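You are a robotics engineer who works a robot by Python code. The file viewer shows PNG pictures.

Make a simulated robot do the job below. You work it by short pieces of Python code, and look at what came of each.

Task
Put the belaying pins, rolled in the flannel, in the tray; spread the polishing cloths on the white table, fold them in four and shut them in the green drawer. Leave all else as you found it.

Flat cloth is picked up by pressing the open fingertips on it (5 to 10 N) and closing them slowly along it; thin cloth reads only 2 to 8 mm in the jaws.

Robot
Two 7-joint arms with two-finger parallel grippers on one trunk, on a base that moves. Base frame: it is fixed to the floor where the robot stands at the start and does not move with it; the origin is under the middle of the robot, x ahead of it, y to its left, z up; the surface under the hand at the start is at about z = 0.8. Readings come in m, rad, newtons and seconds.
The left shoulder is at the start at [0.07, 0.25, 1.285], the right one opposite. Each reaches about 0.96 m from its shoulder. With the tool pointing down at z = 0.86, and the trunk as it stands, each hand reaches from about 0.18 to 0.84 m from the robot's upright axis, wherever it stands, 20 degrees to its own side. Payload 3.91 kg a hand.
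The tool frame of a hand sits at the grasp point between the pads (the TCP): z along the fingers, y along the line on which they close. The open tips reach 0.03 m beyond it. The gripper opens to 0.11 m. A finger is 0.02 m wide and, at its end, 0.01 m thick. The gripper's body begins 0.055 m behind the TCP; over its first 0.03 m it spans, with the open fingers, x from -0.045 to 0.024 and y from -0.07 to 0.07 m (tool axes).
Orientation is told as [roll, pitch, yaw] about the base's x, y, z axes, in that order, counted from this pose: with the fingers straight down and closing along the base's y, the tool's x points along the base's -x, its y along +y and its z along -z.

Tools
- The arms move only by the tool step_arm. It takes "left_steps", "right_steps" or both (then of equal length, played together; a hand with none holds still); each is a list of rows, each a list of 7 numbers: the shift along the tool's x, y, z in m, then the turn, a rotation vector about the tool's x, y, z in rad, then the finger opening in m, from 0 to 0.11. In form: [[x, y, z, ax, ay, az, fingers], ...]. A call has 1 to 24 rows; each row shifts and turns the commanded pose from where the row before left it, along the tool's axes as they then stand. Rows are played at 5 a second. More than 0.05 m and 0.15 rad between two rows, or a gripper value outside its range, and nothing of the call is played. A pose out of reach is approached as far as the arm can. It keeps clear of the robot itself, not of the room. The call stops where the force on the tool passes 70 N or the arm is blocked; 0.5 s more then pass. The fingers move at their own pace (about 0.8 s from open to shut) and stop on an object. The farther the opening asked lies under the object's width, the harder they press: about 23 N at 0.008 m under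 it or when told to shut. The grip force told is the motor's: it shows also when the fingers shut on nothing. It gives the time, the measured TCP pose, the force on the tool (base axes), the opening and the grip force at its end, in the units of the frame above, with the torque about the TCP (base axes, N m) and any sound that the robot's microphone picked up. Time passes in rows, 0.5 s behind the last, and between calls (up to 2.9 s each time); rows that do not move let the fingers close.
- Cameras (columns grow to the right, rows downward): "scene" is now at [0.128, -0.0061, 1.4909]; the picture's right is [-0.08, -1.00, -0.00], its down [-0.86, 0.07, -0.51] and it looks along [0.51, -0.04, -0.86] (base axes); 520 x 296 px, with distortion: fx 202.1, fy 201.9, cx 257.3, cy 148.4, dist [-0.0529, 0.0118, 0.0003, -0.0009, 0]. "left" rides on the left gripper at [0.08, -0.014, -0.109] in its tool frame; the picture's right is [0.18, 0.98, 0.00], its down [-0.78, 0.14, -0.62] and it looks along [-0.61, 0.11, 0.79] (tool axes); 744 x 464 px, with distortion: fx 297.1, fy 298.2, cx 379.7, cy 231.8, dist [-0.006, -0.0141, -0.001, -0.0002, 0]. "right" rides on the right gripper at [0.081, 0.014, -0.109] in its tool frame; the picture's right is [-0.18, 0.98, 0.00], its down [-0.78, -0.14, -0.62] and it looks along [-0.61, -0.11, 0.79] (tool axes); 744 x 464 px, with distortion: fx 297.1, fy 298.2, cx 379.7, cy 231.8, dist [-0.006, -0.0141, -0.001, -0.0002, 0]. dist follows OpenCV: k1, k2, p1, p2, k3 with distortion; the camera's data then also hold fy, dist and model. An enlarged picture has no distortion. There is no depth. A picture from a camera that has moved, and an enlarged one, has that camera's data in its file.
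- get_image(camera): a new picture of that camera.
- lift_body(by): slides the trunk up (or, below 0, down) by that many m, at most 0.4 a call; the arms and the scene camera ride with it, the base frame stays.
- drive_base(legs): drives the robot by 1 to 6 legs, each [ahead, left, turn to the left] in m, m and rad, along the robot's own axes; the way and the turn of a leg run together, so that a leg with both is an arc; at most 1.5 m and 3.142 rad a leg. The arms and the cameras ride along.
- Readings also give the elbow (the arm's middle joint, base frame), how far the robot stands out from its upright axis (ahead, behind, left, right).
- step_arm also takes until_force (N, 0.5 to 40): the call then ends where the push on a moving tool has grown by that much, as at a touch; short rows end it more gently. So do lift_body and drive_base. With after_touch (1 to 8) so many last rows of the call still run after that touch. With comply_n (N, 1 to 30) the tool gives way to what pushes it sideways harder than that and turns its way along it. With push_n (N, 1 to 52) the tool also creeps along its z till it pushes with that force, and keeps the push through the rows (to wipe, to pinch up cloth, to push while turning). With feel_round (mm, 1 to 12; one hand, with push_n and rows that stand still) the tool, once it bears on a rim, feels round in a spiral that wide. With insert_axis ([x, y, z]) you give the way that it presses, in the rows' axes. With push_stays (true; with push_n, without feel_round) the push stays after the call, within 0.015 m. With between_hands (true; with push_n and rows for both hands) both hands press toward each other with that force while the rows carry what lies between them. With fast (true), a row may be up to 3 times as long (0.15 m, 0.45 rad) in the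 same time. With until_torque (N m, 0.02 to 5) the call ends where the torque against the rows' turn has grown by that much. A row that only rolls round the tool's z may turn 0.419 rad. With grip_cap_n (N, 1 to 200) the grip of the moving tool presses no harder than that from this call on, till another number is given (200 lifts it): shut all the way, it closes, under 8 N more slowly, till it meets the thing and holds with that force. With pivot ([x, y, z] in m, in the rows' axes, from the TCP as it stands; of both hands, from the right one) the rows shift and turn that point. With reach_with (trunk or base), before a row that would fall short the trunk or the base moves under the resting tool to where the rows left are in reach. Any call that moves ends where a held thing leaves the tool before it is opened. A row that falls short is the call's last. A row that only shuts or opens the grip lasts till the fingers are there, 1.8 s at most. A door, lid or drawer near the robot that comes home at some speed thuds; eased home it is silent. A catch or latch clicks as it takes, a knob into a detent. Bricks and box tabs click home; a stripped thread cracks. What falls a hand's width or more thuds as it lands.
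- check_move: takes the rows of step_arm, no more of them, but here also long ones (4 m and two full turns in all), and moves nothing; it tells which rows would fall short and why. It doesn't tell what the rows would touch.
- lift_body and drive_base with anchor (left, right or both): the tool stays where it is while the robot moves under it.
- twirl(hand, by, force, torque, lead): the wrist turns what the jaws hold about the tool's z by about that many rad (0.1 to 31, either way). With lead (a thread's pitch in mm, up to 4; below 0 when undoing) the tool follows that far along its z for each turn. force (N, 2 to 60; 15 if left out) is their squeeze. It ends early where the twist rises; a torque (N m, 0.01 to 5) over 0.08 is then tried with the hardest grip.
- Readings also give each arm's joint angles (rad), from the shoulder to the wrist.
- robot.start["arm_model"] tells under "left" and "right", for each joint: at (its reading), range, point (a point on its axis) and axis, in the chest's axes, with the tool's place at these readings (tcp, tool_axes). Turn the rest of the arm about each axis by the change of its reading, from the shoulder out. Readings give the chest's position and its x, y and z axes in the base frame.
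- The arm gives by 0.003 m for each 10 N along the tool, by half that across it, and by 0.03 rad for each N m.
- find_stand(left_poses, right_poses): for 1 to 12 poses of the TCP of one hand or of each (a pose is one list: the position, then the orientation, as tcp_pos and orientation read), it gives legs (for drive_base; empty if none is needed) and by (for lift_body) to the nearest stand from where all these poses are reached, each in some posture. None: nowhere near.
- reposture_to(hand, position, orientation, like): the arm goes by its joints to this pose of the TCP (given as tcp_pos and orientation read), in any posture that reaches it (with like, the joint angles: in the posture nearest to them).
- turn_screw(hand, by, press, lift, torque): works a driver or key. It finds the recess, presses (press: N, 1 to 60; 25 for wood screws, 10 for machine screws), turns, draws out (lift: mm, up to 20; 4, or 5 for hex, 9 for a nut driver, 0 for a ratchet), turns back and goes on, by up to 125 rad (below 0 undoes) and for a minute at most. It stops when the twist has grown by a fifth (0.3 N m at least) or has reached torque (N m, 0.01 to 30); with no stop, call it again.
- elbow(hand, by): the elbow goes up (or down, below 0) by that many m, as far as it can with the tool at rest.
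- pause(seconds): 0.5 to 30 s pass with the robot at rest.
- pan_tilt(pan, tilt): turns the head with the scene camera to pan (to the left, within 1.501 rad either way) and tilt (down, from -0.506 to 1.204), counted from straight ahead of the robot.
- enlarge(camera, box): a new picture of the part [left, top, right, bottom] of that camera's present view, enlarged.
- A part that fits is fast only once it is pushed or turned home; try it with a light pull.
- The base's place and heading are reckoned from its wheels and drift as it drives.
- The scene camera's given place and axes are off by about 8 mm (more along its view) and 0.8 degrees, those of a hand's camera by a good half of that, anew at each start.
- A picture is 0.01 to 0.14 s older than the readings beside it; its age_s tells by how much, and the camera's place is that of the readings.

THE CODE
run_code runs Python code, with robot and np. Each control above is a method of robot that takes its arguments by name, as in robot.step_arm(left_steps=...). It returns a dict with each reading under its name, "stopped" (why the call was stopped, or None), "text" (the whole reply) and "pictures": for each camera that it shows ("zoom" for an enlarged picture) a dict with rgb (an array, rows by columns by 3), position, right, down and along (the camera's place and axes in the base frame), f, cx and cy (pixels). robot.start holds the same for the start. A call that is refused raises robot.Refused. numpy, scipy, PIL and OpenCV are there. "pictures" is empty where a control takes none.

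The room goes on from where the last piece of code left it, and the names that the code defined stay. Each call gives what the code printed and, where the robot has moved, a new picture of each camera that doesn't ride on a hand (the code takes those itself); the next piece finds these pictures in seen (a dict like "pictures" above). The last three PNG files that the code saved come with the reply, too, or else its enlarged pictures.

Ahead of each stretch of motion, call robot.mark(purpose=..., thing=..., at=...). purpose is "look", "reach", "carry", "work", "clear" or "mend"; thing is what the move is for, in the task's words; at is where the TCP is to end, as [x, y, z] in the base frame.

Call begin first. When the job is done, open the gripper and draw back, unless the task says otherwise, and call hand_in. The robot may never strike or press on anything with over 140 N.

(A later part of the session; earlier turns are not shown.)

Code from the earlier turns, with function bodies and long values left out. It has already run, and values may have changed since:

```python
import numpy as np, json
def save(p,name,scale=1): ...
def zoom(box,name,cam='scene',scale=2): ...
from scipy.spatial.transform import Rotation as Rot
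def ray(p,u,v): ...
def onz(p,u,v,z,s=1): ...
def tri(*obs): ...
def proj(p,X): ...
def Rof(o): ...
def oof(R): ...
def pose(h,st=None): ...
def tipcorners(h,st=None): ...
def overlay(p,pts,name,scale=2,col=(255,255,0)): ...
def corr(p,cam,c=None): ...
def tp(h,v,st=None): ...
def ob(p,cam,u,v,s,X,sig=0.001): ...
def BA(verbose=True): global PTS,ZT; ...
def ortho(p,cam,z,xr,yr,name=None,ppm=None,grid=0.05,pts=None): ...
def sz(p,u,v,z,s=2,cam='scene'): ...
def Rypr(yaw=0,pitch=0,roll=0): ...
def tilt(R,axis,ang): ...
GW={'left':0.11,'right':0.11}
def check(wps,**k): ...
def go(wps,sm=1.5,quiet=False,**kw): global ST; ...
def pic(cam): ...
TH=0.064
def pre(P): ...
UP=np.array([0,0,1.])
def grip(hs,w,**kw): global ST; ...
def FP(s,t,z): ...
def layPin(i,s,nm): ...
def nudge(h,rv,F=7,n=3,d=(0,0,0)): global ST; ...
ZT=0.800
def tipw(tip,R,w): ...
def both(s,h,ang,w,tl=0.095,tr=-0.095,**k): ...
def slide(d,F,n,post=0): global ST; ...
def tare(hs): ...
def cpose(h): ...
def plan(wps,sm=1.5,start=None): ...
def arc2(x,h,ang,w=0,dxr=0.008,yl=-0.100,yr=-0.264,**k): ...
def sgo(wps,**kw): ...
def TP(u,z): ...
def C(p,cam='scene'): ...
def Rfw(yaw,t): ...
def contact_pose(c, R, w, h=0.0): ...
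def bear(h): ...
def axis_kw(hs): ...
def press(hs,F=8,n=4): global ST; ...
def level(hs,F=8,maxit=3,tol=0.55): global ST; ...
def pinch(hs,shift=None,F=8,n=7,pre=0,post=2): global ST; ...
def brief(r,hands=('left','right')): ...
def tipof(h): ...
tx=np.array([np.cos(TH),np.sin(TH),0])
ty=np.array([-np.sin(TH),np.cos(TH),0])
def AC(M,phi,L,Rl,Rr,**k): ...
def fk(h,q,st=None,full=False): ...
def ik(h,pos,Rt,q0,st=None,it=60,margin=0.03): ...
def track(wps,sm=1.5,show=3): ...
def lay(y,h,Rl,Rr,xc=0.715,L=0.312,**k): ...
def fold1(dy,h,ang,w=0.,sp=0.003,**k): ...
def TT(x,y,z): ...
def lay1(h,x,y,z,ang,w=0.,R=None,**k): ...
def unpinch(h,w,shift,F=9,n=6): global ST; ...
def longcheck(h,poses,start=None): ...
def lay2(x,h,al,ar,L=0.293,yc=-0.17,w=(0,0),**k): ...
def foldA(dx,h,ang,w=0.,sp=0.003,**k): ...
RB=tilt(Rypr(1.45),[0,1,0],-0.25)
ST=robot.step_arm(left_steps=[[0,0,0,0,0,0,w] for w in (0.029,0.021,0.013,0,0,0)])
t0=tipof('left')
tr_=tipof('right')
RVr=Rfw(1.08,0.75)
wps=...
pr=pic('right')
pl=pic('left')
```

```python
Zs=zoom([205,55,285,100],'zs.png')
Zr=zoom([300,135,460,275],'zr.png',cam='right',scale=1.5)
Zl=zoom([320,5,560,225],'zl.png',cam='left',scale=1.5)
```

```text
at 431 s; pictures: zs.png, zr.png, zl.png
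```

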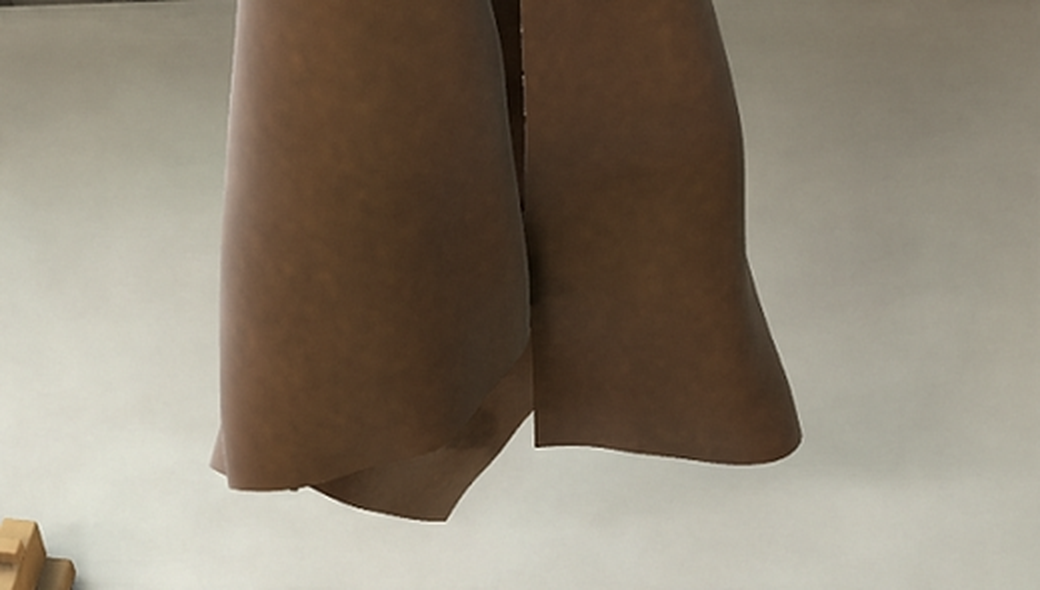

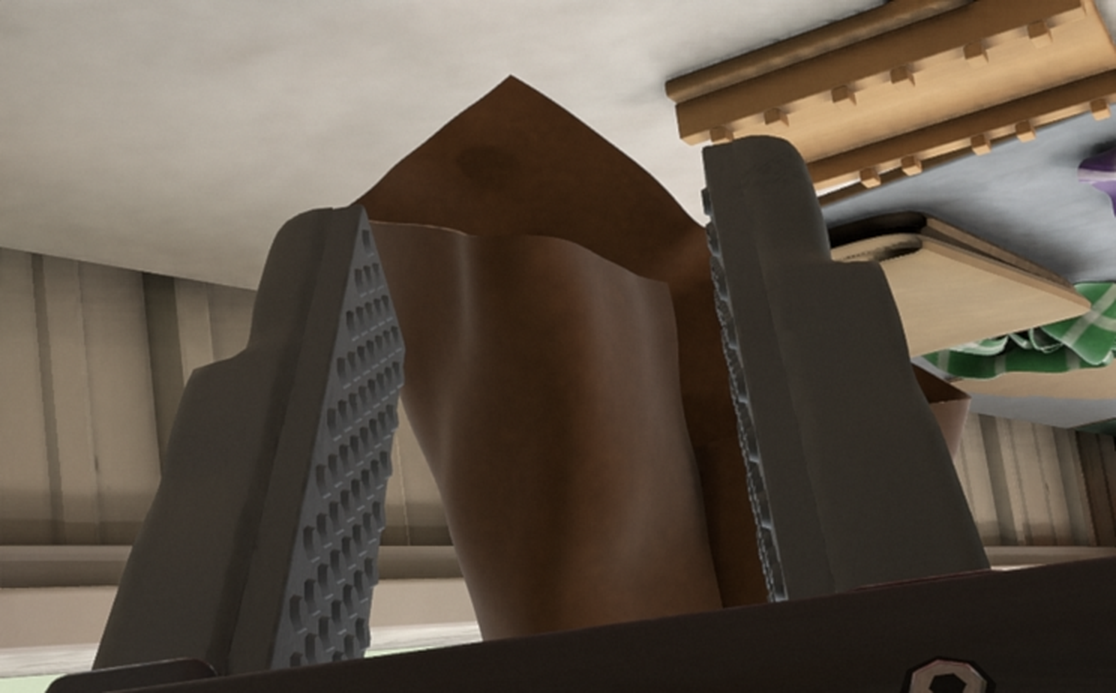

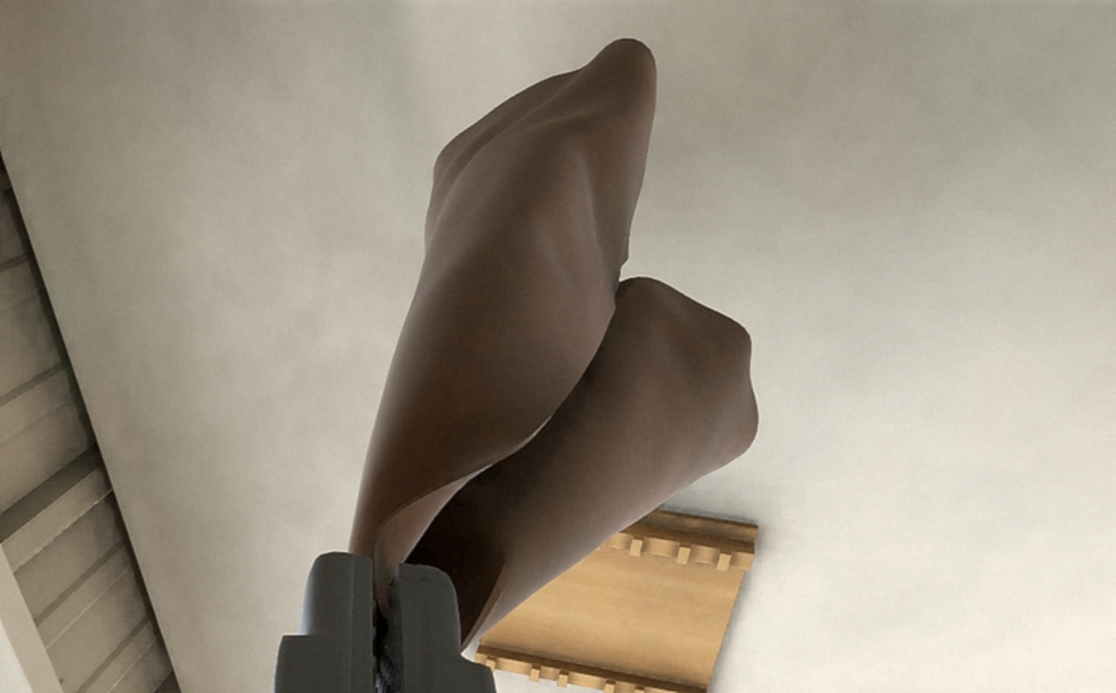

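```python
cS,cR,cL=C(Zs),C(Zr,'right'),C(Zl,'left')
A1=tri((cS,536,446,2),(cR,668,284,1.5)); print('corner',A1, (proj(cL,A1[0])*1.5).round(0))
print('bottom',tri((cS,446,521,2),(cR,511,75,1.5)))
print('lobe',tri((cS,795,450,2),(cR,555,238,1.5),(cL,632,40,1.5)))
# bottom edge: pair the scene's points with the right camera's curve
cur=np.array([(668,284),(640,275),(610,260),(580,245),(555,237),(530,235),(500,236),(470,234),(440,227),(400,222),(370,220)],float)
cur=np.stack([np.interp(np.linspace(0,10,201),np.arange(11),cur[:,i]) for i in (0,1)],1)
for uv_ in [(570,445),(600,447),(640,453),(690,460),(740,464),(780,458)]:
    res=[tri((cS,*uv_,2),(cR,*c_,1.5)) for c_ in cur]; e=np.array([r_[1][0] for r_ in res]); i=e.argmin(); print(uv_,cur[i].round(0),res[i])
print('left lobe',tri((cS,230,488,2),(cR,970,397,1.5)))
print(tipof('left'),np.linalg.norm(A1[0]-tipof('left')))
```

```text
corner (array([ 0.8011, -0.1202,  0.9461]), [0.0006, 0.0006]) [[632. 262.]]
bottom (array([ 0.8726, -0.0802,  0.8441]), [0.0016, 0.0016])
lobe (array([ 0.7999, -0.1928,  0.948 ]), [0.0014, 0.0086, 0.0092])
(570, 445) [660. 281.] (array([ 0.7987, -0.1299,  0.9481]), [0.0, 0.0])
(600, 447) [648. 278.] (array([ 0.7971, -0.1384,  0.949 ]), [0.0, 0.0])
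(640, 453) [643. 276.] (array([ 0.7921, -0.1499,  0.9518]), [0.0, 0.0])
(690, 460) [630. 270.] (array([ 0.7875, -0.164 ,  0.9539]), [0.0, 0.0])
(740, 464) [594. 252.] (array([ 0.7888, -0.1778,  0.9513]), [0.0, 0.0])
(780, 458) [545. 236.] (array([ 0.7951, -0.1889,  0.9476]), [0.0, 0.0])
left lobe (array([ 0.7457, -0.046 ,  0.9841]), [0.0005, 0.0005])
[ 0.8199 -0.1297  1.2494] 0.30404707002733133
at 431 s; pictures: none, as the robot has not moved
```

```python
print([l for l in ST['text'].split('\n') if 'joint' in l or 'elbow' in l])
Cc0=A1[0]-tipof('left')
def Rup(az,pitch,sg,nrm):
    z=np.array([np.cos(az)*np.cos(pitch),np.sin(az)*np.cos(pitch),np.sin(pitch)])
    y=sg*(nrm-z*(nrm@z)); y/=np.linalg.norm(y); return np.stack([np.cross(y,z),y,z],1)
fa=np.radians(75); nin=np.array([np.sin(fa),-np.cos(fa),0])   # into the cone
tL=np.array([0.82,-0.17,1.39]); Cn=tL+Cc0
def path_ik(h,poses,q=None,n=10,show=True):
    p,R=pose(h); q=np.array(ST[h+'_joint angles']) if q is None else q
    for (p2,R2,w) in poses:
        rv=Rot.from_matrix(R.T@R2).as_rotvec(); em=0
        for s in np.linspace(0,1,n+1)[1:]:
            q,e=ik(h,p+(p2-p)*s,R@Rot.from_rotvec(rv*s).as_matrix(),q); em=max(em,e)
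        _,_,P_,_=fk(h,q,None,True)
        if show: print(q.round(2),round(em,4),'elbow',P_[3].round(2),'wrist',P_[5].round(2))
        p,R=p2,R2
    return q
for sg in (1,-1):
    Rg=Rup(0.0,1.0,sg,nin); print('sg',sg,np.degrees(np.linalg.norm(Rot.from_matrix(pose('right')[1].T@Rg).as_rotvec())))
    ps=[tipw(Cn-UP*0.05-nin*0.02,Rg,0.035),tipw(Cn+UP*0.02,Rg,0.035)]
    print(longcheck('right',ps)); path_ik('right',ps,n=30)
print(longcheck('left',[tipw(tL,pose('left')[1],0)])); path_ik('left',[tipw(tL,pose('left')[1],0)])
```

```text
['left_joint angles: [1.902, 0.237, -1.616, 1.314, 1.616, -1.518, 2.306]', 'left_elbow: [0.5379, 0.1729, 1.4141]', 'right_joint angles: [1.515, 1.161, -1.834, 2.084, 1.461, -0.552, -0.098]', 'right_elbow: [0.411, -0.772, 1.2721]', "left joints allow a turn about the tool's z of: [5.236, -0.698]", "right joints allow a turn about the tool's z of: [3.142, -2.793]"]
sg 1 148.35398119464404
every row is in reach
[ 1.07  0.09 -2.06  1.06 -1.23 -1.98  0.32] 0.0002 elbow [ 0.56 -0.42  1.09] wrist [ 0.66 -0.16  0.85]
[ 1.2   0.16 -2.03  1.22 -1.2  -1.92  0.25] 0.0 elbow [ 0.58 -0.45  1.13] wrist [ 0.68 -0.16  0.92]
sg -1 125.71349120841992
every row is in reach
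[ 0.56  0.08 -1.04  1.06  0.97  1.43  0.39] 0.0003 elbow [ 0.43 -0.43  0.95] wrist [ 0.66 -0.16  0.85]
[ 0.61  0.12 -1.    1.22  1.02  1.29  0.31] 0.0 elbow [ 0.45 -0.44  0.96] wrist [ 0.68 -0.16  0.92]
every row is in reach
[ 2.06  0.05 -1.54  0.96  1.72 -1.7   2.16] 0.0003 elbow [0.53 0.09 1.48] wrist [ 0.75 -0.17  1.6 ]
at 431 s; pictures: scene
```

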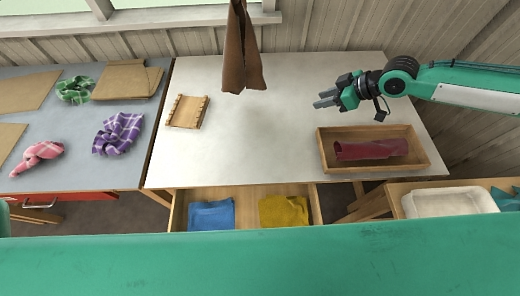

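```python
tL=np.array([0.81,-0.17,1.41]); Cn=tL+Cc0
def rotz(R,a): return R@Rot.from_rotvec([0,0,a]).as_matrix()
for sg in (1,-1):
    Rg=Rup(-0.05,1.0,sg,nin); print('sg',sg)
    Rf=Rfw(np.pi/2+TH,0.9); Rf=Rf if sg==1 else rotz(Rf,np.pi)
    rv=Rot.from_matrix(Rf@Rg.T).as_rotvec(); print(rv,np.linalg.norm(rv))
    Rm_=Rot.from_rotvec(rv/2).as_matrix()@Rg; print('mid',Rm_[:,2].round(2))
    Rend=tilt(Rfw(np.pi/2+TH,0.5),ty,-0.6); Rend=Rend if sg==1 else rotz(Rend,np.pi)
    ps=[tipw(Cn-Rg[:,2]*0.03,Rg,0.035),tipw(Cn+UP*0.02,Rg,0.035),tipw([0.79,-0.27,1.12],Rm_,0),tipw([0.89,-0.31,1.11],Rf,0),tipw([0.585,-0.325,0.815],Rend,0)]
    print(longcheck('right',ps)); path_ik('right',ps,n=30)
```

```text
sg 1
[0.6316 2.4737 1.1128] 2.785018272203958
mid [ 0.92  0.34 -0.19]
every row is in reach
[ 1.13  0.15 -2.02  1.22 -1.25 -1.98  0.24] 0.0002 elbow [ 0.57 -0.44  1.11] wrist [ 0.66 -0.15  0.9 ]
[ 1.21  0.18 -1.99  1.29 -1.22 -1.93  0.21] 0.0 elbow [ 0.58 -0.45  1.14] wrist [ 0.67 -0.15  0.94]
[ 1.45  0.85 -1.8   2.14 -0.16 -1.02  0.4 ] 0.0003 elbow [ 0.51 -0.7   1.25] wrist [ 0.59 -0.34  1.16]
[ 1.9   0.46 -2.51  1.    0.16  1.13  1.36] 0.0003 elbow [ 0.57 -0.57  1.39] wrist [ 0.9  -0.48  1.25]
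[ 0.75  1.06 -1.58  2.1  -2.83  0.55  2.97] 0.0135 elbow [ 0.38 -0.76  1.13] wrist [ 0.49 -0.44  0.98]
sg -1
[0.6316 2.4737 1.1128] 2.785018272203958
mid [ 0.92  0.34 -0.19]
right hand would fall short: row 3, 4, 5 (row 3: joint 5 at its end (1 is at the shoulder); short by 0.011 m and 0.122 rad; another posture of the arm reaches the last pose; with reach_with the robot looks for a place from which the rows are in reach)
[ 0.51  0.09 -0.94  1.22  0.93  1.32  0.34] 0.0001 elbow [ 0.42 -0.43  0.94] wrist [ 0.66 -0.15  0.9 ]
[ 0.55  0.1  -0.91  1.29  0.96  1.23  0.3 ] 0.0 elbow [ 0.43 -0.44  0.95] wrist [ 0.67 -0.15  0.94]
[ 1.99  0.58 -2.54  2.13  2.83  1.12  1.07] 0.0184 elbow [ 0.54 -0.61  1.41] wrist [ 0.59 -0.36  1.15]
[ 1.73  0.59 -2.04  1.    2.83 -1.15  1.59] 0.0229 elbow [ 0.56 -0.61  1.33] wrist [ 0.9  -0.48  1.25]
[ 0.64  1.06 -1.48  2.11  0.23 -0.57  2.97] 0.0003 elbow [ 0.36 -0.76  1.12] wrist [ 0.48 -0.44  0.97]
at 431 s; pictures: scene
```

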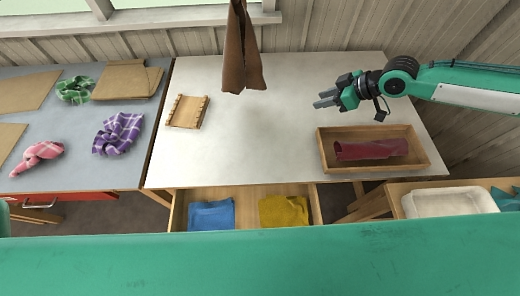

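```python
robot.mark(purpose='look',thing='brown polishing cloth',at=[float(x) for x in pose('right')[0]])
ST=robot.pan_tilt(pan=-0.05,tilt=0.25)
p=pic('scene'); save(p,'scene.png',2)
overlay(C(p),[[0.75,-0.17,1.62],[0.75,-0.17,1.69],[0.80,-0.16,1.106]],'ov.png')
```

```text
at 432 s; pictures: scene, scene.png, ov.png
```

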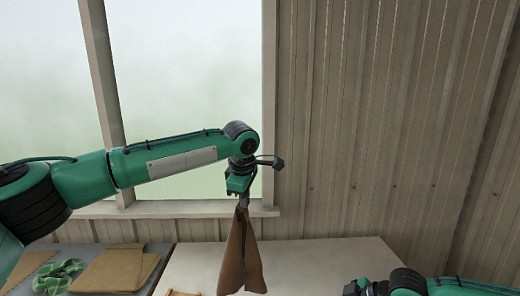

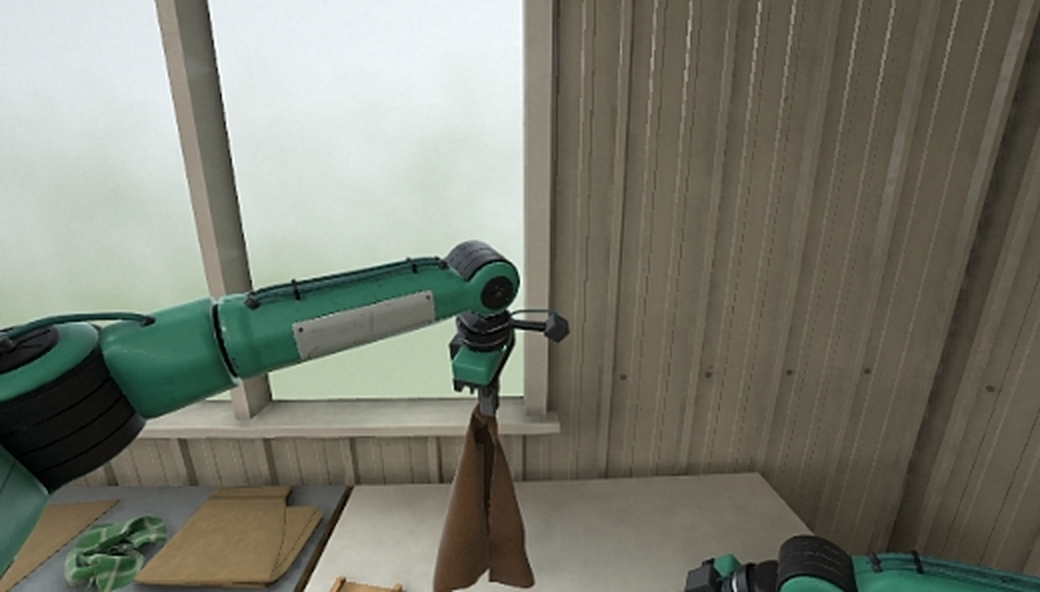

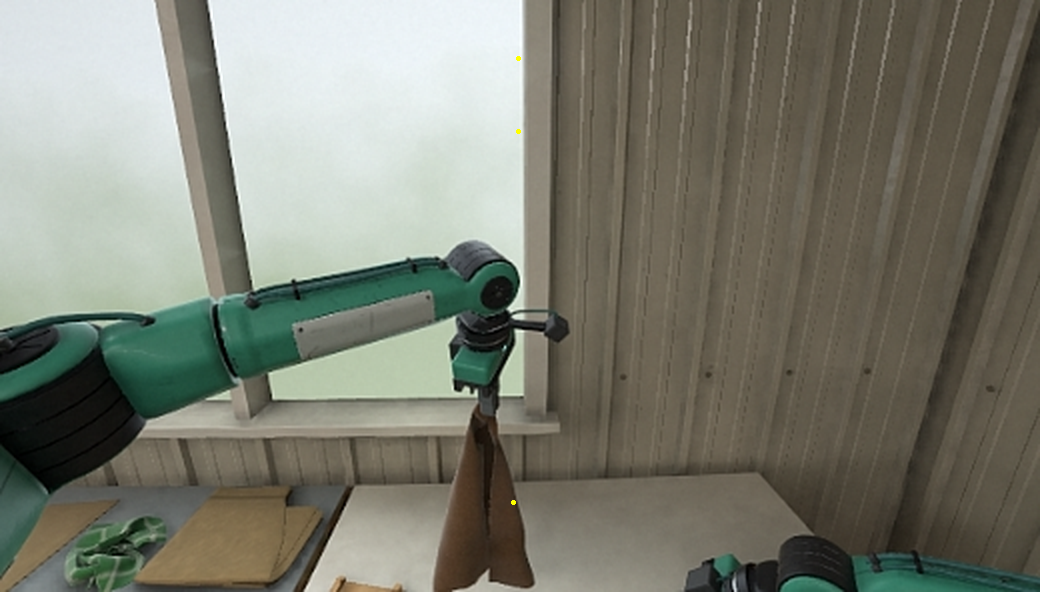

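```python
inw=-np.array([np.cos(fa),np.sin(fa),0])
def Rzy(z,y):
    z=np.array(z,float); z/=np.linalg.norm(z); y=np.array(y,float); y=y-z*(y@z); y/=np.linalg.norm(y); return np.stack([np.cross(y,z),y,z],1)
Rg=Rzy(UP+nin*0.5+inw*0.33,nin); print(Rg.round(2))
tL=np.array([0.80,-0.19,1.41]); Cn=tL+Cc0; RLh=pose('left')[1]
Rm1=Rzy([1,0.1,-0.35],[-0.3,0.45,-0.8]); Rm2=Rzy([1,-0.15,0.55],[0.4,0,-0.9])
tG=Cn+inw*0.016+UP*0.02
pre=tG-Rg[:,2]*0.045
wps=[dict(left=tipw([0.81,-0.155,1.34],RLh,0),right=tipw([0.72,-0.33,1.01],Rm1,0.04),w=0.15),
     dict(left=tipw([0.802,-0.185,1.40],RLh,0),right=tipw([0.745,-0.25,1.04],Rm2,0.04),w=0.15),
     dict(left=tipw(tL,RLh,0),right=tipw(pre,Rg,0.04),w=0.14)]
print(longcheck('right',[w['right'] for w in wps]+[tipw(tG,Rg,0.04)])); path_ik('right',[w['right'] for w in wps]+[tipw(tG,Rg,0.04)],n=20)
print(longcheck('left',[w['left'] for w in wps]))
check(wps)
```

```text
[[-0.25  0.91  0.34]
 [-0.92 -0.1  -0.38]
 [-0.31 -0.41  0.86]]
every row is in reach
[ 1.17  0.89 -1.78  2.24 -0.24 -1.35  0.69] 0.0 elbow [ 0.48 -0.71  1.18] wrist [ 0.51 -0.35  1.08]
[ 1.11  0.41 -1.98  1.72 -0.95 -1.95  0.41] 0.0003 elbow [ 0.55 -0.55  1.11] wrist [ 0.55 -0.22  0.93]
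[ 0.81  0.02 -1.36  0.97 -1.75 -1.98  0.52] 0.0002 elbow [ 0.5  -0.39  1.01] wrist [ 0.69 -0.09  0.9 ]
[ 0.85  0.08 -1.34  1.08 -1.73 -1.92  0.47] 0.0 elbow [ 0.51 -0.42  1.03] wrist [ 0.7  -0.11  0.94]
every row is in reach
rows 21
every row is in reach
at 432 s; pictures: scene
```

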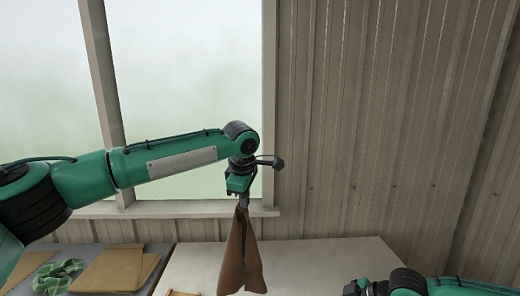

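```python
robot.mark(purpose='reach',thing='brown polishing cloth',at=[float(x) for x in tipw(tG,Rg,0)[0]])
sgo(wps)
print(ST['right_joint angles'],ST['right_elbow'])
p=pic('scene'); save(p,'scene.png',2)
Zs=zoom([215,215,320,285],'zs.png')
pr=pic('right'); save(pr,'r.png',1.5)
```

```text
rows 21
L [ 0.791 -0.19   1.439] o [-0.293 -0.077  1.312] F [0.3, -0.6, -0.3] w 0.0034 g 5.0
R [ 0.7518 -0.1661  1.0614] o [-2.7   -0.311  1.316] F [2.4, -3.2, 0.9] w 0.0391 g 0.1
[0.817, 0.028, -1.386, 0.995, -1.747, -1.981, 0.504] [0.5021, -0.397, 1.016]
at 438 s; pictures: scene, scene.png, zs.png, r.png
```

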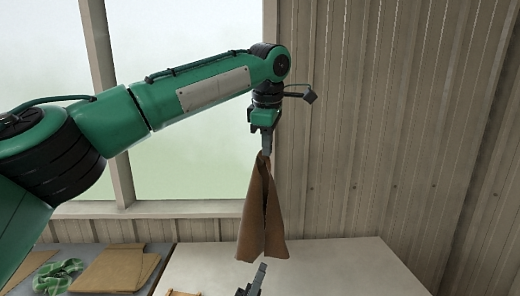

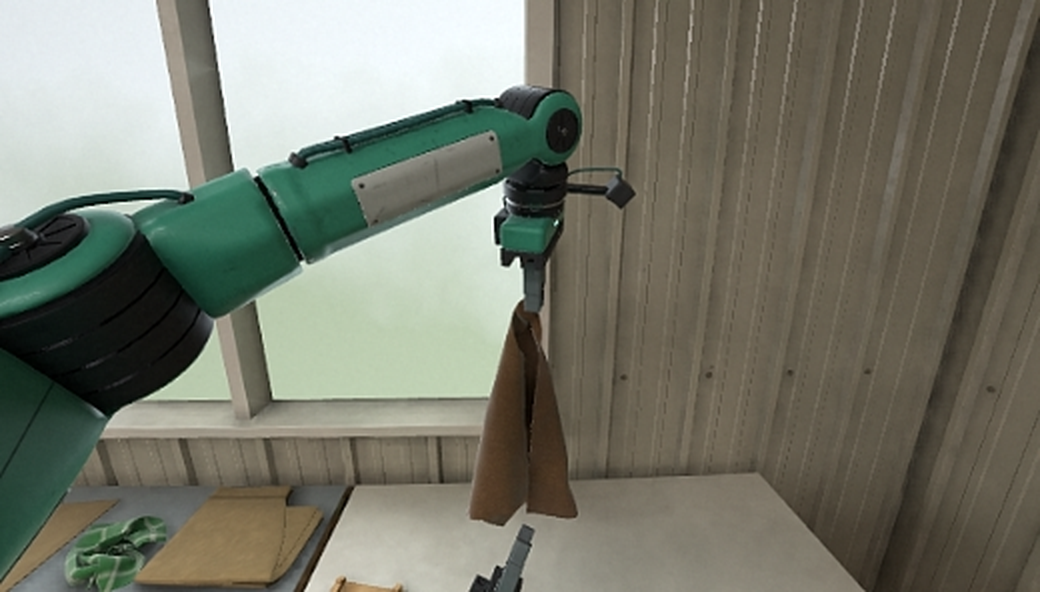

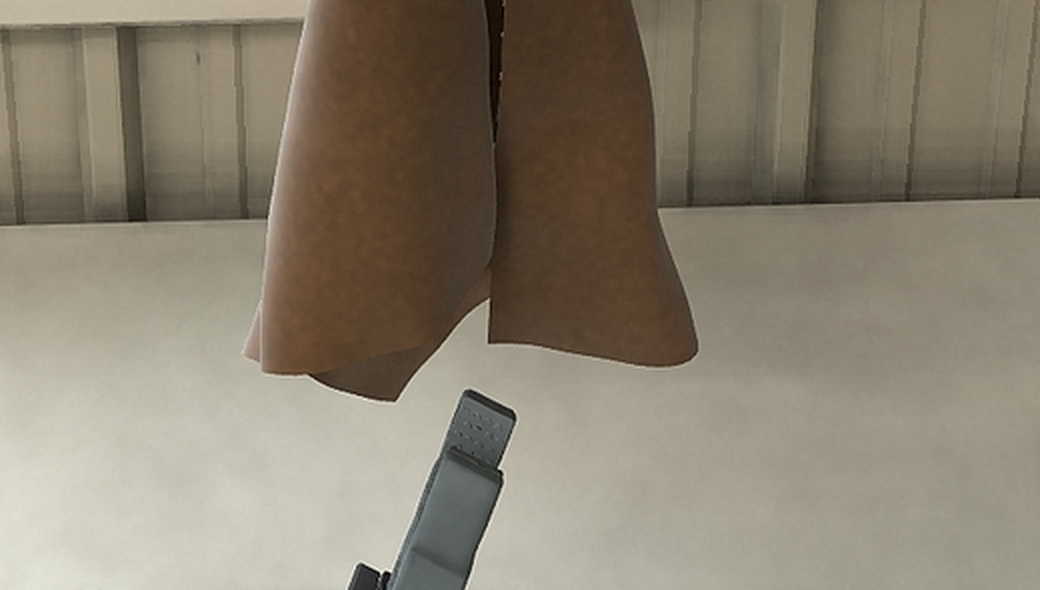

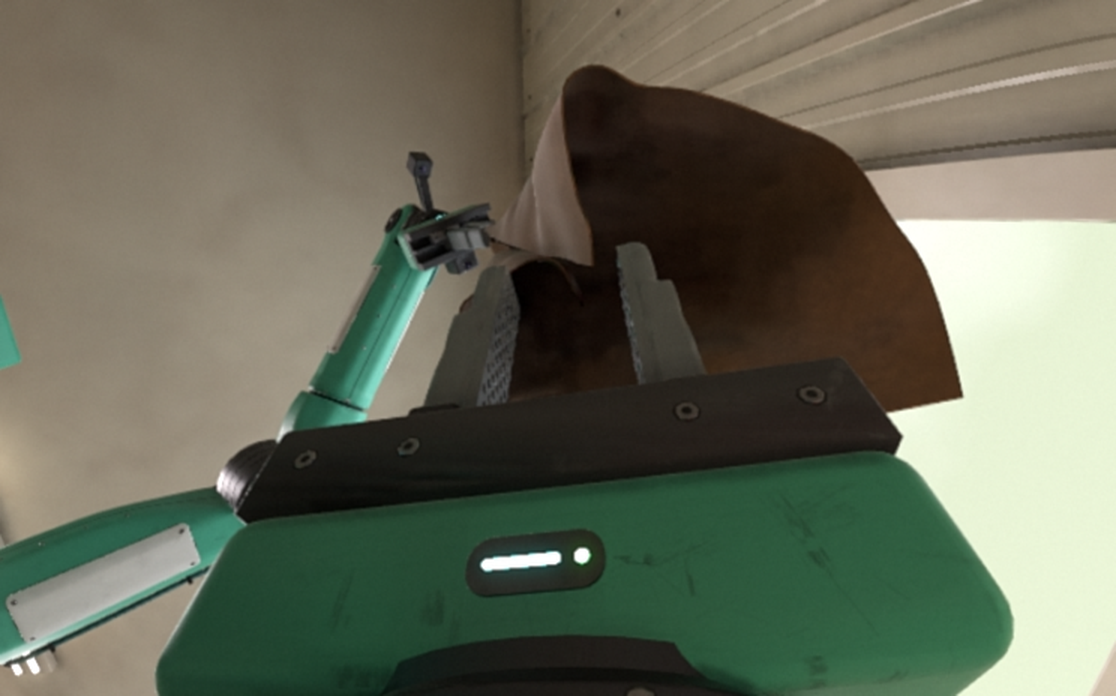

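```python
Zr=zoom([290,90,470,250],'zr.png',cam='right',scale=1.5)
A1=tri((C(Zs),489,343,2),(C(pr,'right'),592,264,1.5)); print(A1,Cn)
p_,R_=pose('right'); print('corner in tool',R_.T@(A1[0]-p_))
print('fingertips',(proj(C(Zs),[p_+R_@np.array([a,b,0.03]) for a in(-0.01,0.01) for b in(0.02,-0.02)])*2).round(0))
cur=np.array([(592,264),(590,235),(585,215),(578,195),(573,170),(566,135),(562,100)],float)
cur=np.stack([np.interp(np.linspace(0,6,201),np.arange(7),cur[:,i]) for i in (0,1)],1)
for uv_ in [(520,343),(550,347),(590,356),(630,363)]:
    res=[tri((C(Zs),*uv_,2),(C(pr,'right'),*c_,1.5)) for c_ in cur]; e=np.array([r_[1][0] for r_ in res]); i=e.argmin(); print(uv_,cur[i].round(0),res[i],(R_.T@(res[i][0]-p_)).round(4))
```

```text
(array([ 0.7802, -0.1811,  1.1062]), [0.0004, 0.0004]) [ 0.7813 -0.1804  1.1067]
corner in tool [-0.0068  0.0091  0.054 ]
fingertips [[457. 391.]
 [443. 439.]
 [508. 417.]
 [497. 467.]]
(520, 343) [590. 235.] (array([ 0.7801, -0.1925,  1.1067]), [0.0001, 0.0001]) [0.0036 0.0099 0.0587]
(550, 347) [582. 208.] (array([ 0.7778, -0.2031,  1.1075]), [0.0001, 0.0001]) [0.0137 0.0086 0.0625]
(590, 356) [573. 170.] (array([ 0.7746, -0.2171,  1.1072]), [0.0001, 0.0001]) [0.0275 0.0072 0.0664]
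(630, 363) [565. 130.] (array([ 0.7723, -0.2311,  1.1068]), [0.0, 0.0]) [0.0411 0.0067 0.0705]
at 438 s; pictures: zr.png
```

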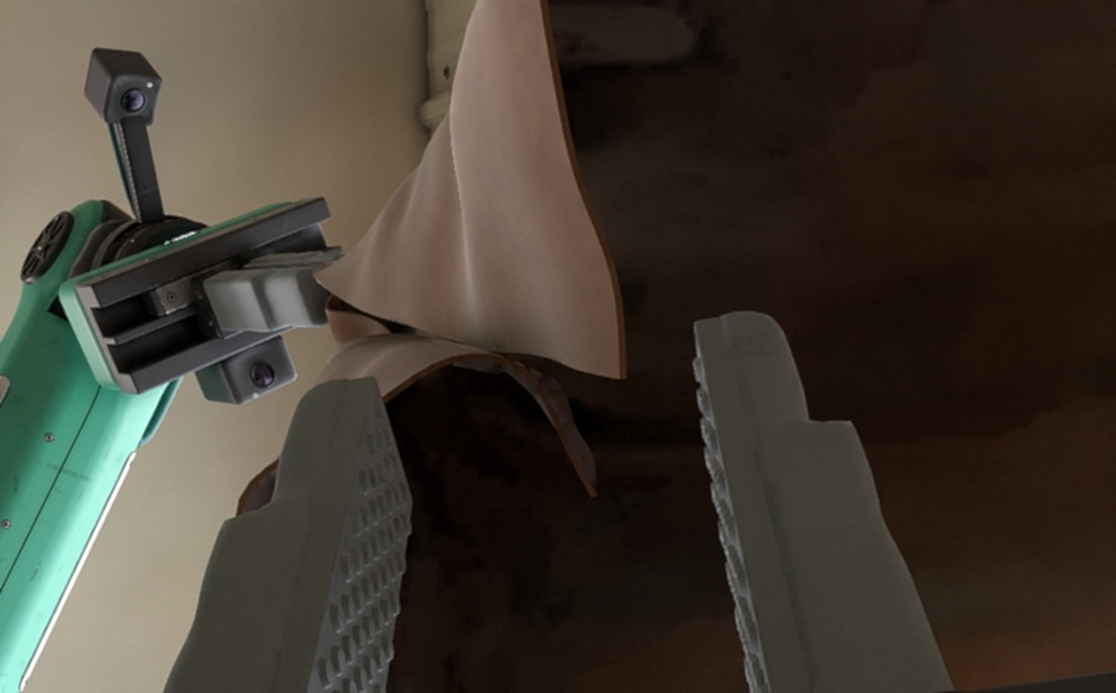

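```python
p_,R_=pose('right')
sgo([dict(right=(p_+R_@np.array([-0.002,0.004,0.050]),R_,0.04),v=0.015)])
ST=robot.step_arm(right_steps=[[0,0,0,0,0,0,0]]); GW['right']=0.; brief(ST)
Zr=zoom([290,90,470,250],'zr.png',cam='right',scale=1.5)
Zs=zoom([215,215,320,285],'zs.png')
print(tipof('left'),tipof('right'),np.linalg.norm(tipof('left')-tipof('right')))
```

```text
rows 5
R [ 0.7727 -0.1833  1.1033] o [-2.7   -0.312  1.314] F [2.4, -2.9, 1.0] w 0.0391 g 0.0
L [ 0.7909 -0.1899  1.4392] o [-0.293 -0.077  1.312] F [0.2, -0.3, 0.0] w 0.0034 g 5.0
R [ 0.7725 -0.1832  1.1042] o [-2.698 -0.312  1.314] F [2.2, -3.4, 0.9] w 0.0019 g 23.0
[ 0.7998 -0.19    1.4106] [ 0.7828 -0.1945  1.13  ] 0.2811265016507944
at 441 s; pictures: scene, zr.png, zs.png
```

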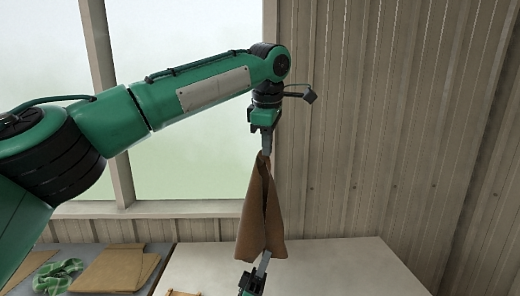

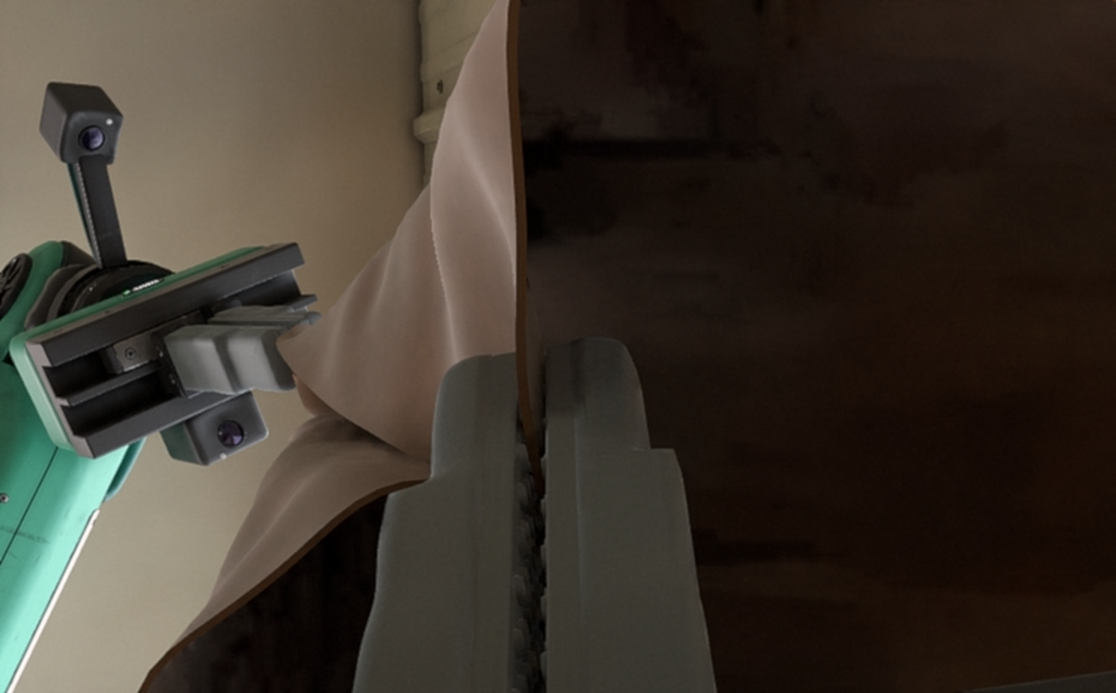

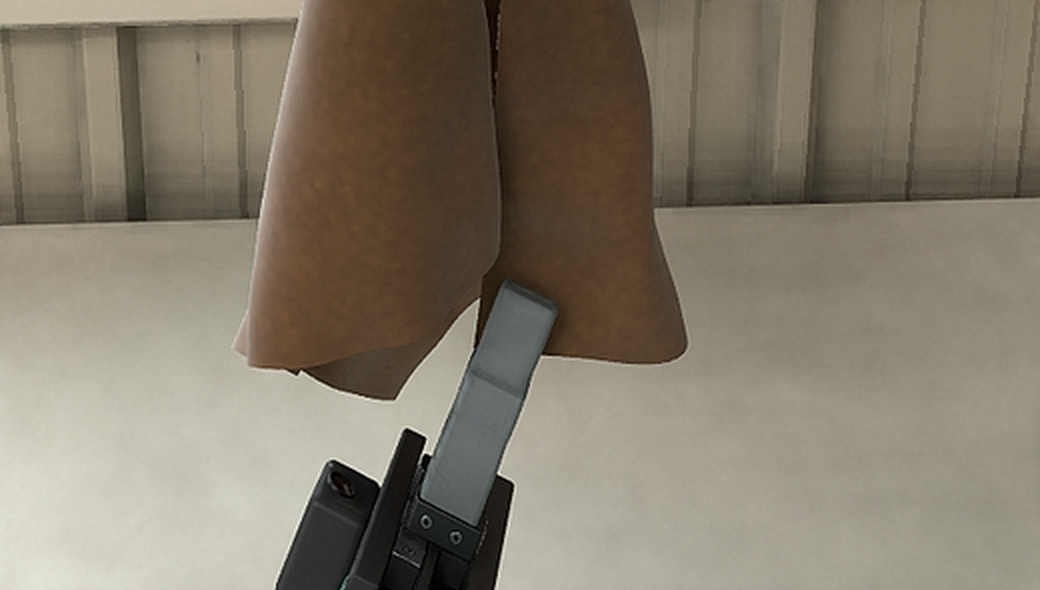

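```python
def Rr3(ti,ro): return tilt(Rfw(np.pi/2+TH,ti),ty,-ro)
def lay3(x,h,al,ti,ro,L=0.274,yc=-0.17,w=(0,0),dl=0.,**k):
    M=np.array([0.7,yc,ZT+h])+tx*(x-0.7)
    return dict(left=tipw(M+ty*L/2+tx*dl,Rfw(TH,al),w[0]),right=tipw(M-ty*L/2,Rr3(ti,ro),w[1]),**k)
Rq1=Rzy([1,-0.15,0.6],[0.45,0,-0.9]); Rq2=Rzy([1,0.1,-0.3],[-0.3,0,-0.9]); Rq3=Rzy([0.7,0.35,-0.7],[-0.7,0,-0.7])
wA=[dict(left=tipw([0.812,-0.16,1.38],tilt(Rypr(1.05),[0,1,0],-0.3),0),right=tipw([0.755,-0.225,1.15],Rq1,0),w=0.13),
    dict(left=tipw([0.835,-0.11,1.31],tilt(Rypr(0.7),[0,1,0],-0.3),0),right=tipw([0.79,-0.275,1.14],Rq2,0),w=0.13),
    dict(left=tipw([0.858,-0.06,1.21],tilt(Rypr(0.3),[0,1,0],-0.3),0),right=tipw([0.85,-0.295,1.13],Rq3,0),w=0.12,v=0.03),
    lay3(0.88,0.32,0.3,0.6,0.4,L=0.27,v=0.025,w_=0.1)]
for w_ in wA: w_.pop('w_',None)
_,ab=plan(wA); print((np.linalg.norm((ab['left'][0]+ab['left'][1][:,:,2]*0.03)-(ab['right'][0]+ab['right'][1][:,:,2]*0.03),axis=1)).round(3))
wB=[lay3(0.74,0.15,0.25,0.55,0.5,v=0.025),lay3(0.62,0.035,0.1,0.45,0.55,v=0.025),lay3(0.578,0.014,0.05,0.42,0.6,v=0.02)]
track(wA+wB,show=3); check(wA)
p_,R_,_=wB[-1]['right']; print('cam',p_+R_@np.array([0.081,0.014,-0.109]),'body',[(p_+R_@np.array([a,b,-0.055])).round(3) for a in(-0.045,0.024) for b in(-0.07,0.07)])
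```

```text
[0.281 0.278 0.27  0.262 0.255 0.25  0.245 0.241 0.238 0.236 0.235 0.236 0.239 0.239 0.237 0.238 0.24  0.246 0.25  0.254 0.26  0.267 0.27 ]
l 3 [ 2.08  0.05 -1.53  0.99  1.73 -1.71  2.09] 0.0001
l 6 [ 2.05  0.09 -1.54  1.04  1.72 -1.69  1.94] 0.0001
l 9 [ 2.01  0.15 -1.55  1.1   1.69 -1.65  1.79] 0.0002
l 12 [ 1.96  0.2  -1.57  1.15  1.66 -1.61  1.62] 0.0002
l 15 [ 1.89  0.27 -1.6   1.22  1.61 -1.53  1.37] 0.0
l 18 [ 1.8   0.34 -1.64  1.26  1.55 -1.45  1.12] 0.0
l 21 [ 1.72  0.38 -1.69  1.29  1.49 -1.36  0.94] 0.0
l 24 [ 1.67  0.45 -1.74  1.46  1.42 -1.31  1.04] 0.0
l 27 [ 1.61  0.5  -1.79  1.61  1.34 -1.26  1.17] 0.0
l 30 [ 1.54  0.53 -1.84  1.73  1.24 -1.21  1.29] 0.0
l 33 [ 1.46  0.54 -1.89  1.81  1.19 -1.19  1.38] 0.0
l 36 [ 1.38  0.54 -1.94  1.86  1.13 -1.17  1.45] 0.0
l 39 [ 1.32  0.55 -1.97  1.92  1.09 -1.16  1.51] 0.0003
l 40 [ 1.31  0.55 -1.97  1.92  1.09 -1.16  1.52] 0.0
r 3 [ 0.63  0.19 -1.09  1.45 -1.79 -1.5   0.31] 0.0
r 6 [ 0.53  0.33 -1.02  1.85 -1.42 -1.24 -0.03] 0.0
r 9 [ 0.53  0.4  -0.9   2.06 -0.85 -1.19 -0.37] 0.0
r 12 [ 0.62  0.47 -0.77  2.15 -0.23 -1.33 -0.63] 0.0
r 15 [ 0.75  0.52 -0.64  2.03  0.33 -1.38 -0.77] 0.0
r 18 [ 0.87  0.51 -0.55  1.78  0.8  -1.43 -0.95] 0.0
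r 21 [ 0.97  0.44 -0.49  1.45  1.14 -1.52 -1.14] 0.0
r 24 [ 0.82  0.49 -0.48  1.59  1.13 -1.46 -1.12] 0.0
r 27 [ 0.64  0.55 -0.47  1.75  1.06 -1.37 -1.1 ] 0.0
r 30 [ 0.45  0.6  -0.47  1.88  0.98 -1.25 -1.09] 0.0
r 33 [ 0.27  0.64 -0.49  1.99  0.85 -1.16 -1.05] 0.0
r 36 [ 0.09  0.66 -0.5   2.06  0.68 -1.05 -1.02] 0.0
r 39 [-0.08  0.66 -0.51  2.12  0.49 -0.95 -0.98] 0.0
r 40 [-0.11  0.66 -0.51  2.13  0.47 -0.94 -0.97] 0.0001
rows 22
every row is in reach
cam [ 0.5309 -0.449   0.8836] body [array([ 0.59 , -0.308,  0.933]), array([ 0.475, -0.315,  0.854]), array([ 0.61, -0.37,  0.91]), array([ 0.495, -0.377,  0.83 ])]
at 441 s; pictures: scene
```

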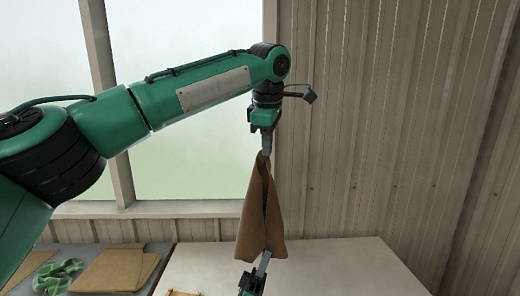

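```python
robot.mark(purpose='work',thing='brown polishing cloth',at=[float(x) for x in wA[-1]['right'][0]])
sgo(wA)
ST=robot.pan_tilt(pan=-0.05,tilt=1.05)
print(ST['right_joint angles'],ST['right_elbow'])
Zs=zoom([190,0,370,110],'zs.png')
pl=pic('left'); save(pl,'l.png',1.5)
pr=pic('right'); save(pr,'r.png',1.5)
```

```text
rows 22
L [ 0.8622 -0.0234  1.1492] o [ 0.    -0.3    0.065] F [0.3, -0.3, 0.5] w 0.0034 g 5.4
R [ 0.8786 -0.3111  1.1428] o [-0.478 -0.546  1.897] F [0.0, -1.0, 0.4] w 0.0019 g 23.0
[0.99, 0.447, -0.497, 1.424, 1.18, -1.525, -1.14] [0.5339, -0.5678, 1.101]
at 447 s; pictures: scene, zs.png, l.png, r.png
```

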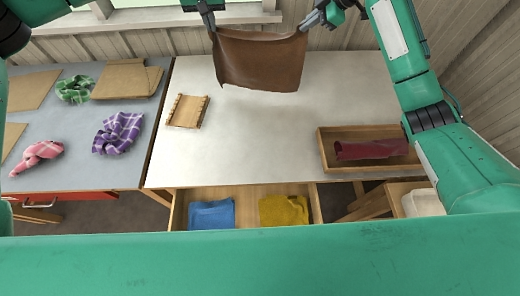

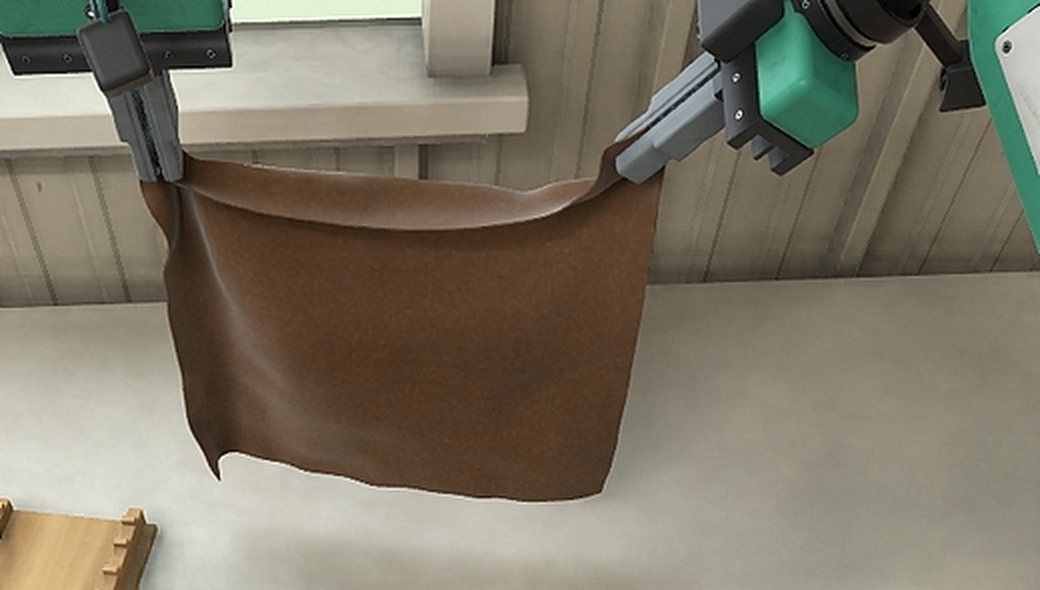

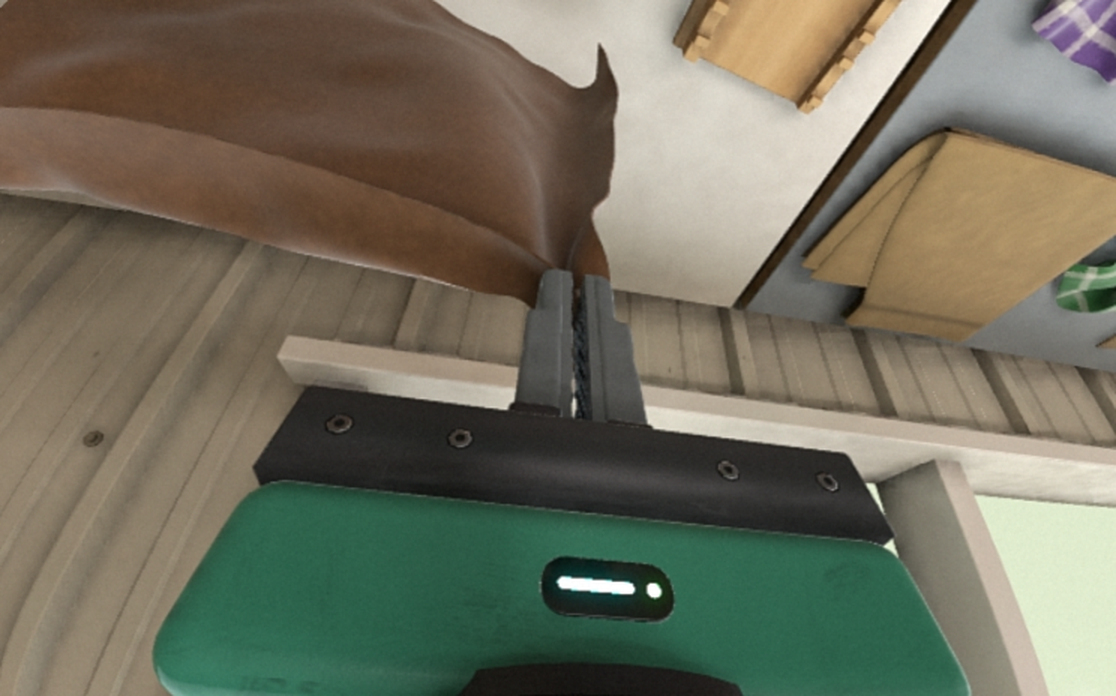

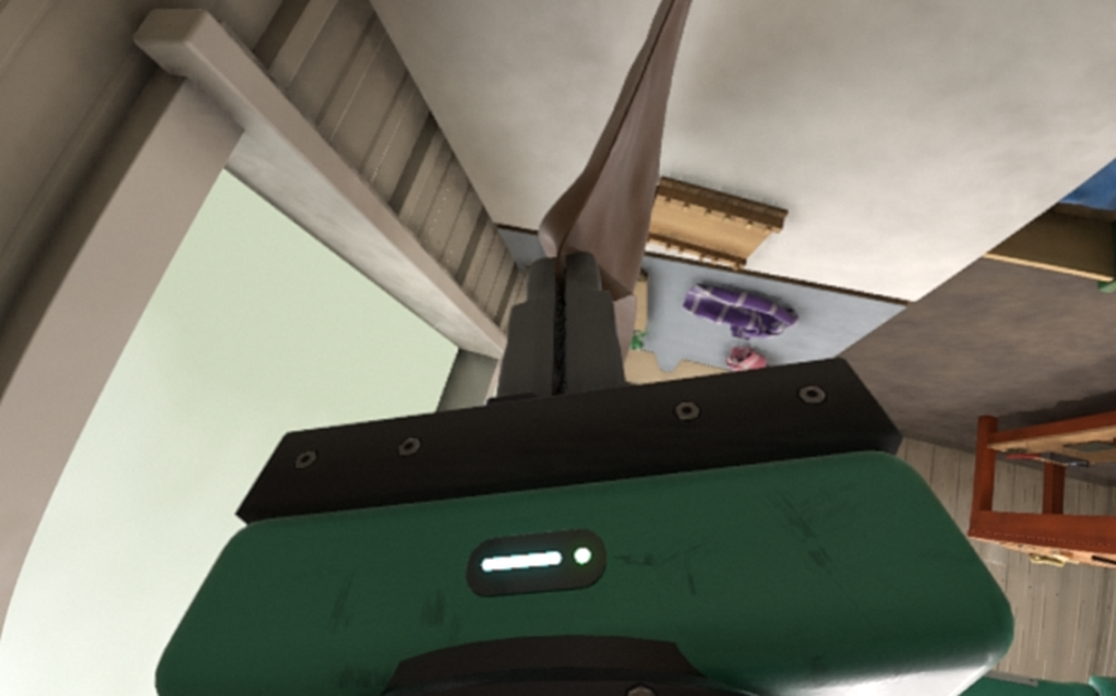

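```python
sgo([lay3(0.895,0.305,0.3,0.6,0.4,L=0.284,yc=-0.15,v=0.012)])
Zs=zoom([190,0,370,110],'zs.png')
pl=pic('left'); save(pl,'l.png',1.5)
print(np.linalg.norm(tipof('left')-tipof('right')))
```

```text
rows 5
L [0.877  0.0034 1.1334] o [-0.002 -0.298  0.066] F [0.7, -1.4, 0.1] w 0.0034 g 5.0
R [ 0.8954 -0.2964  1.1279] o [-0.478 -0.548  1.897] F [0.2, -0.1, 0.1] w 0.0019 g 22.5
0.2833405585337492
at 449 s; pictures: scene, zs.png, l.png
```

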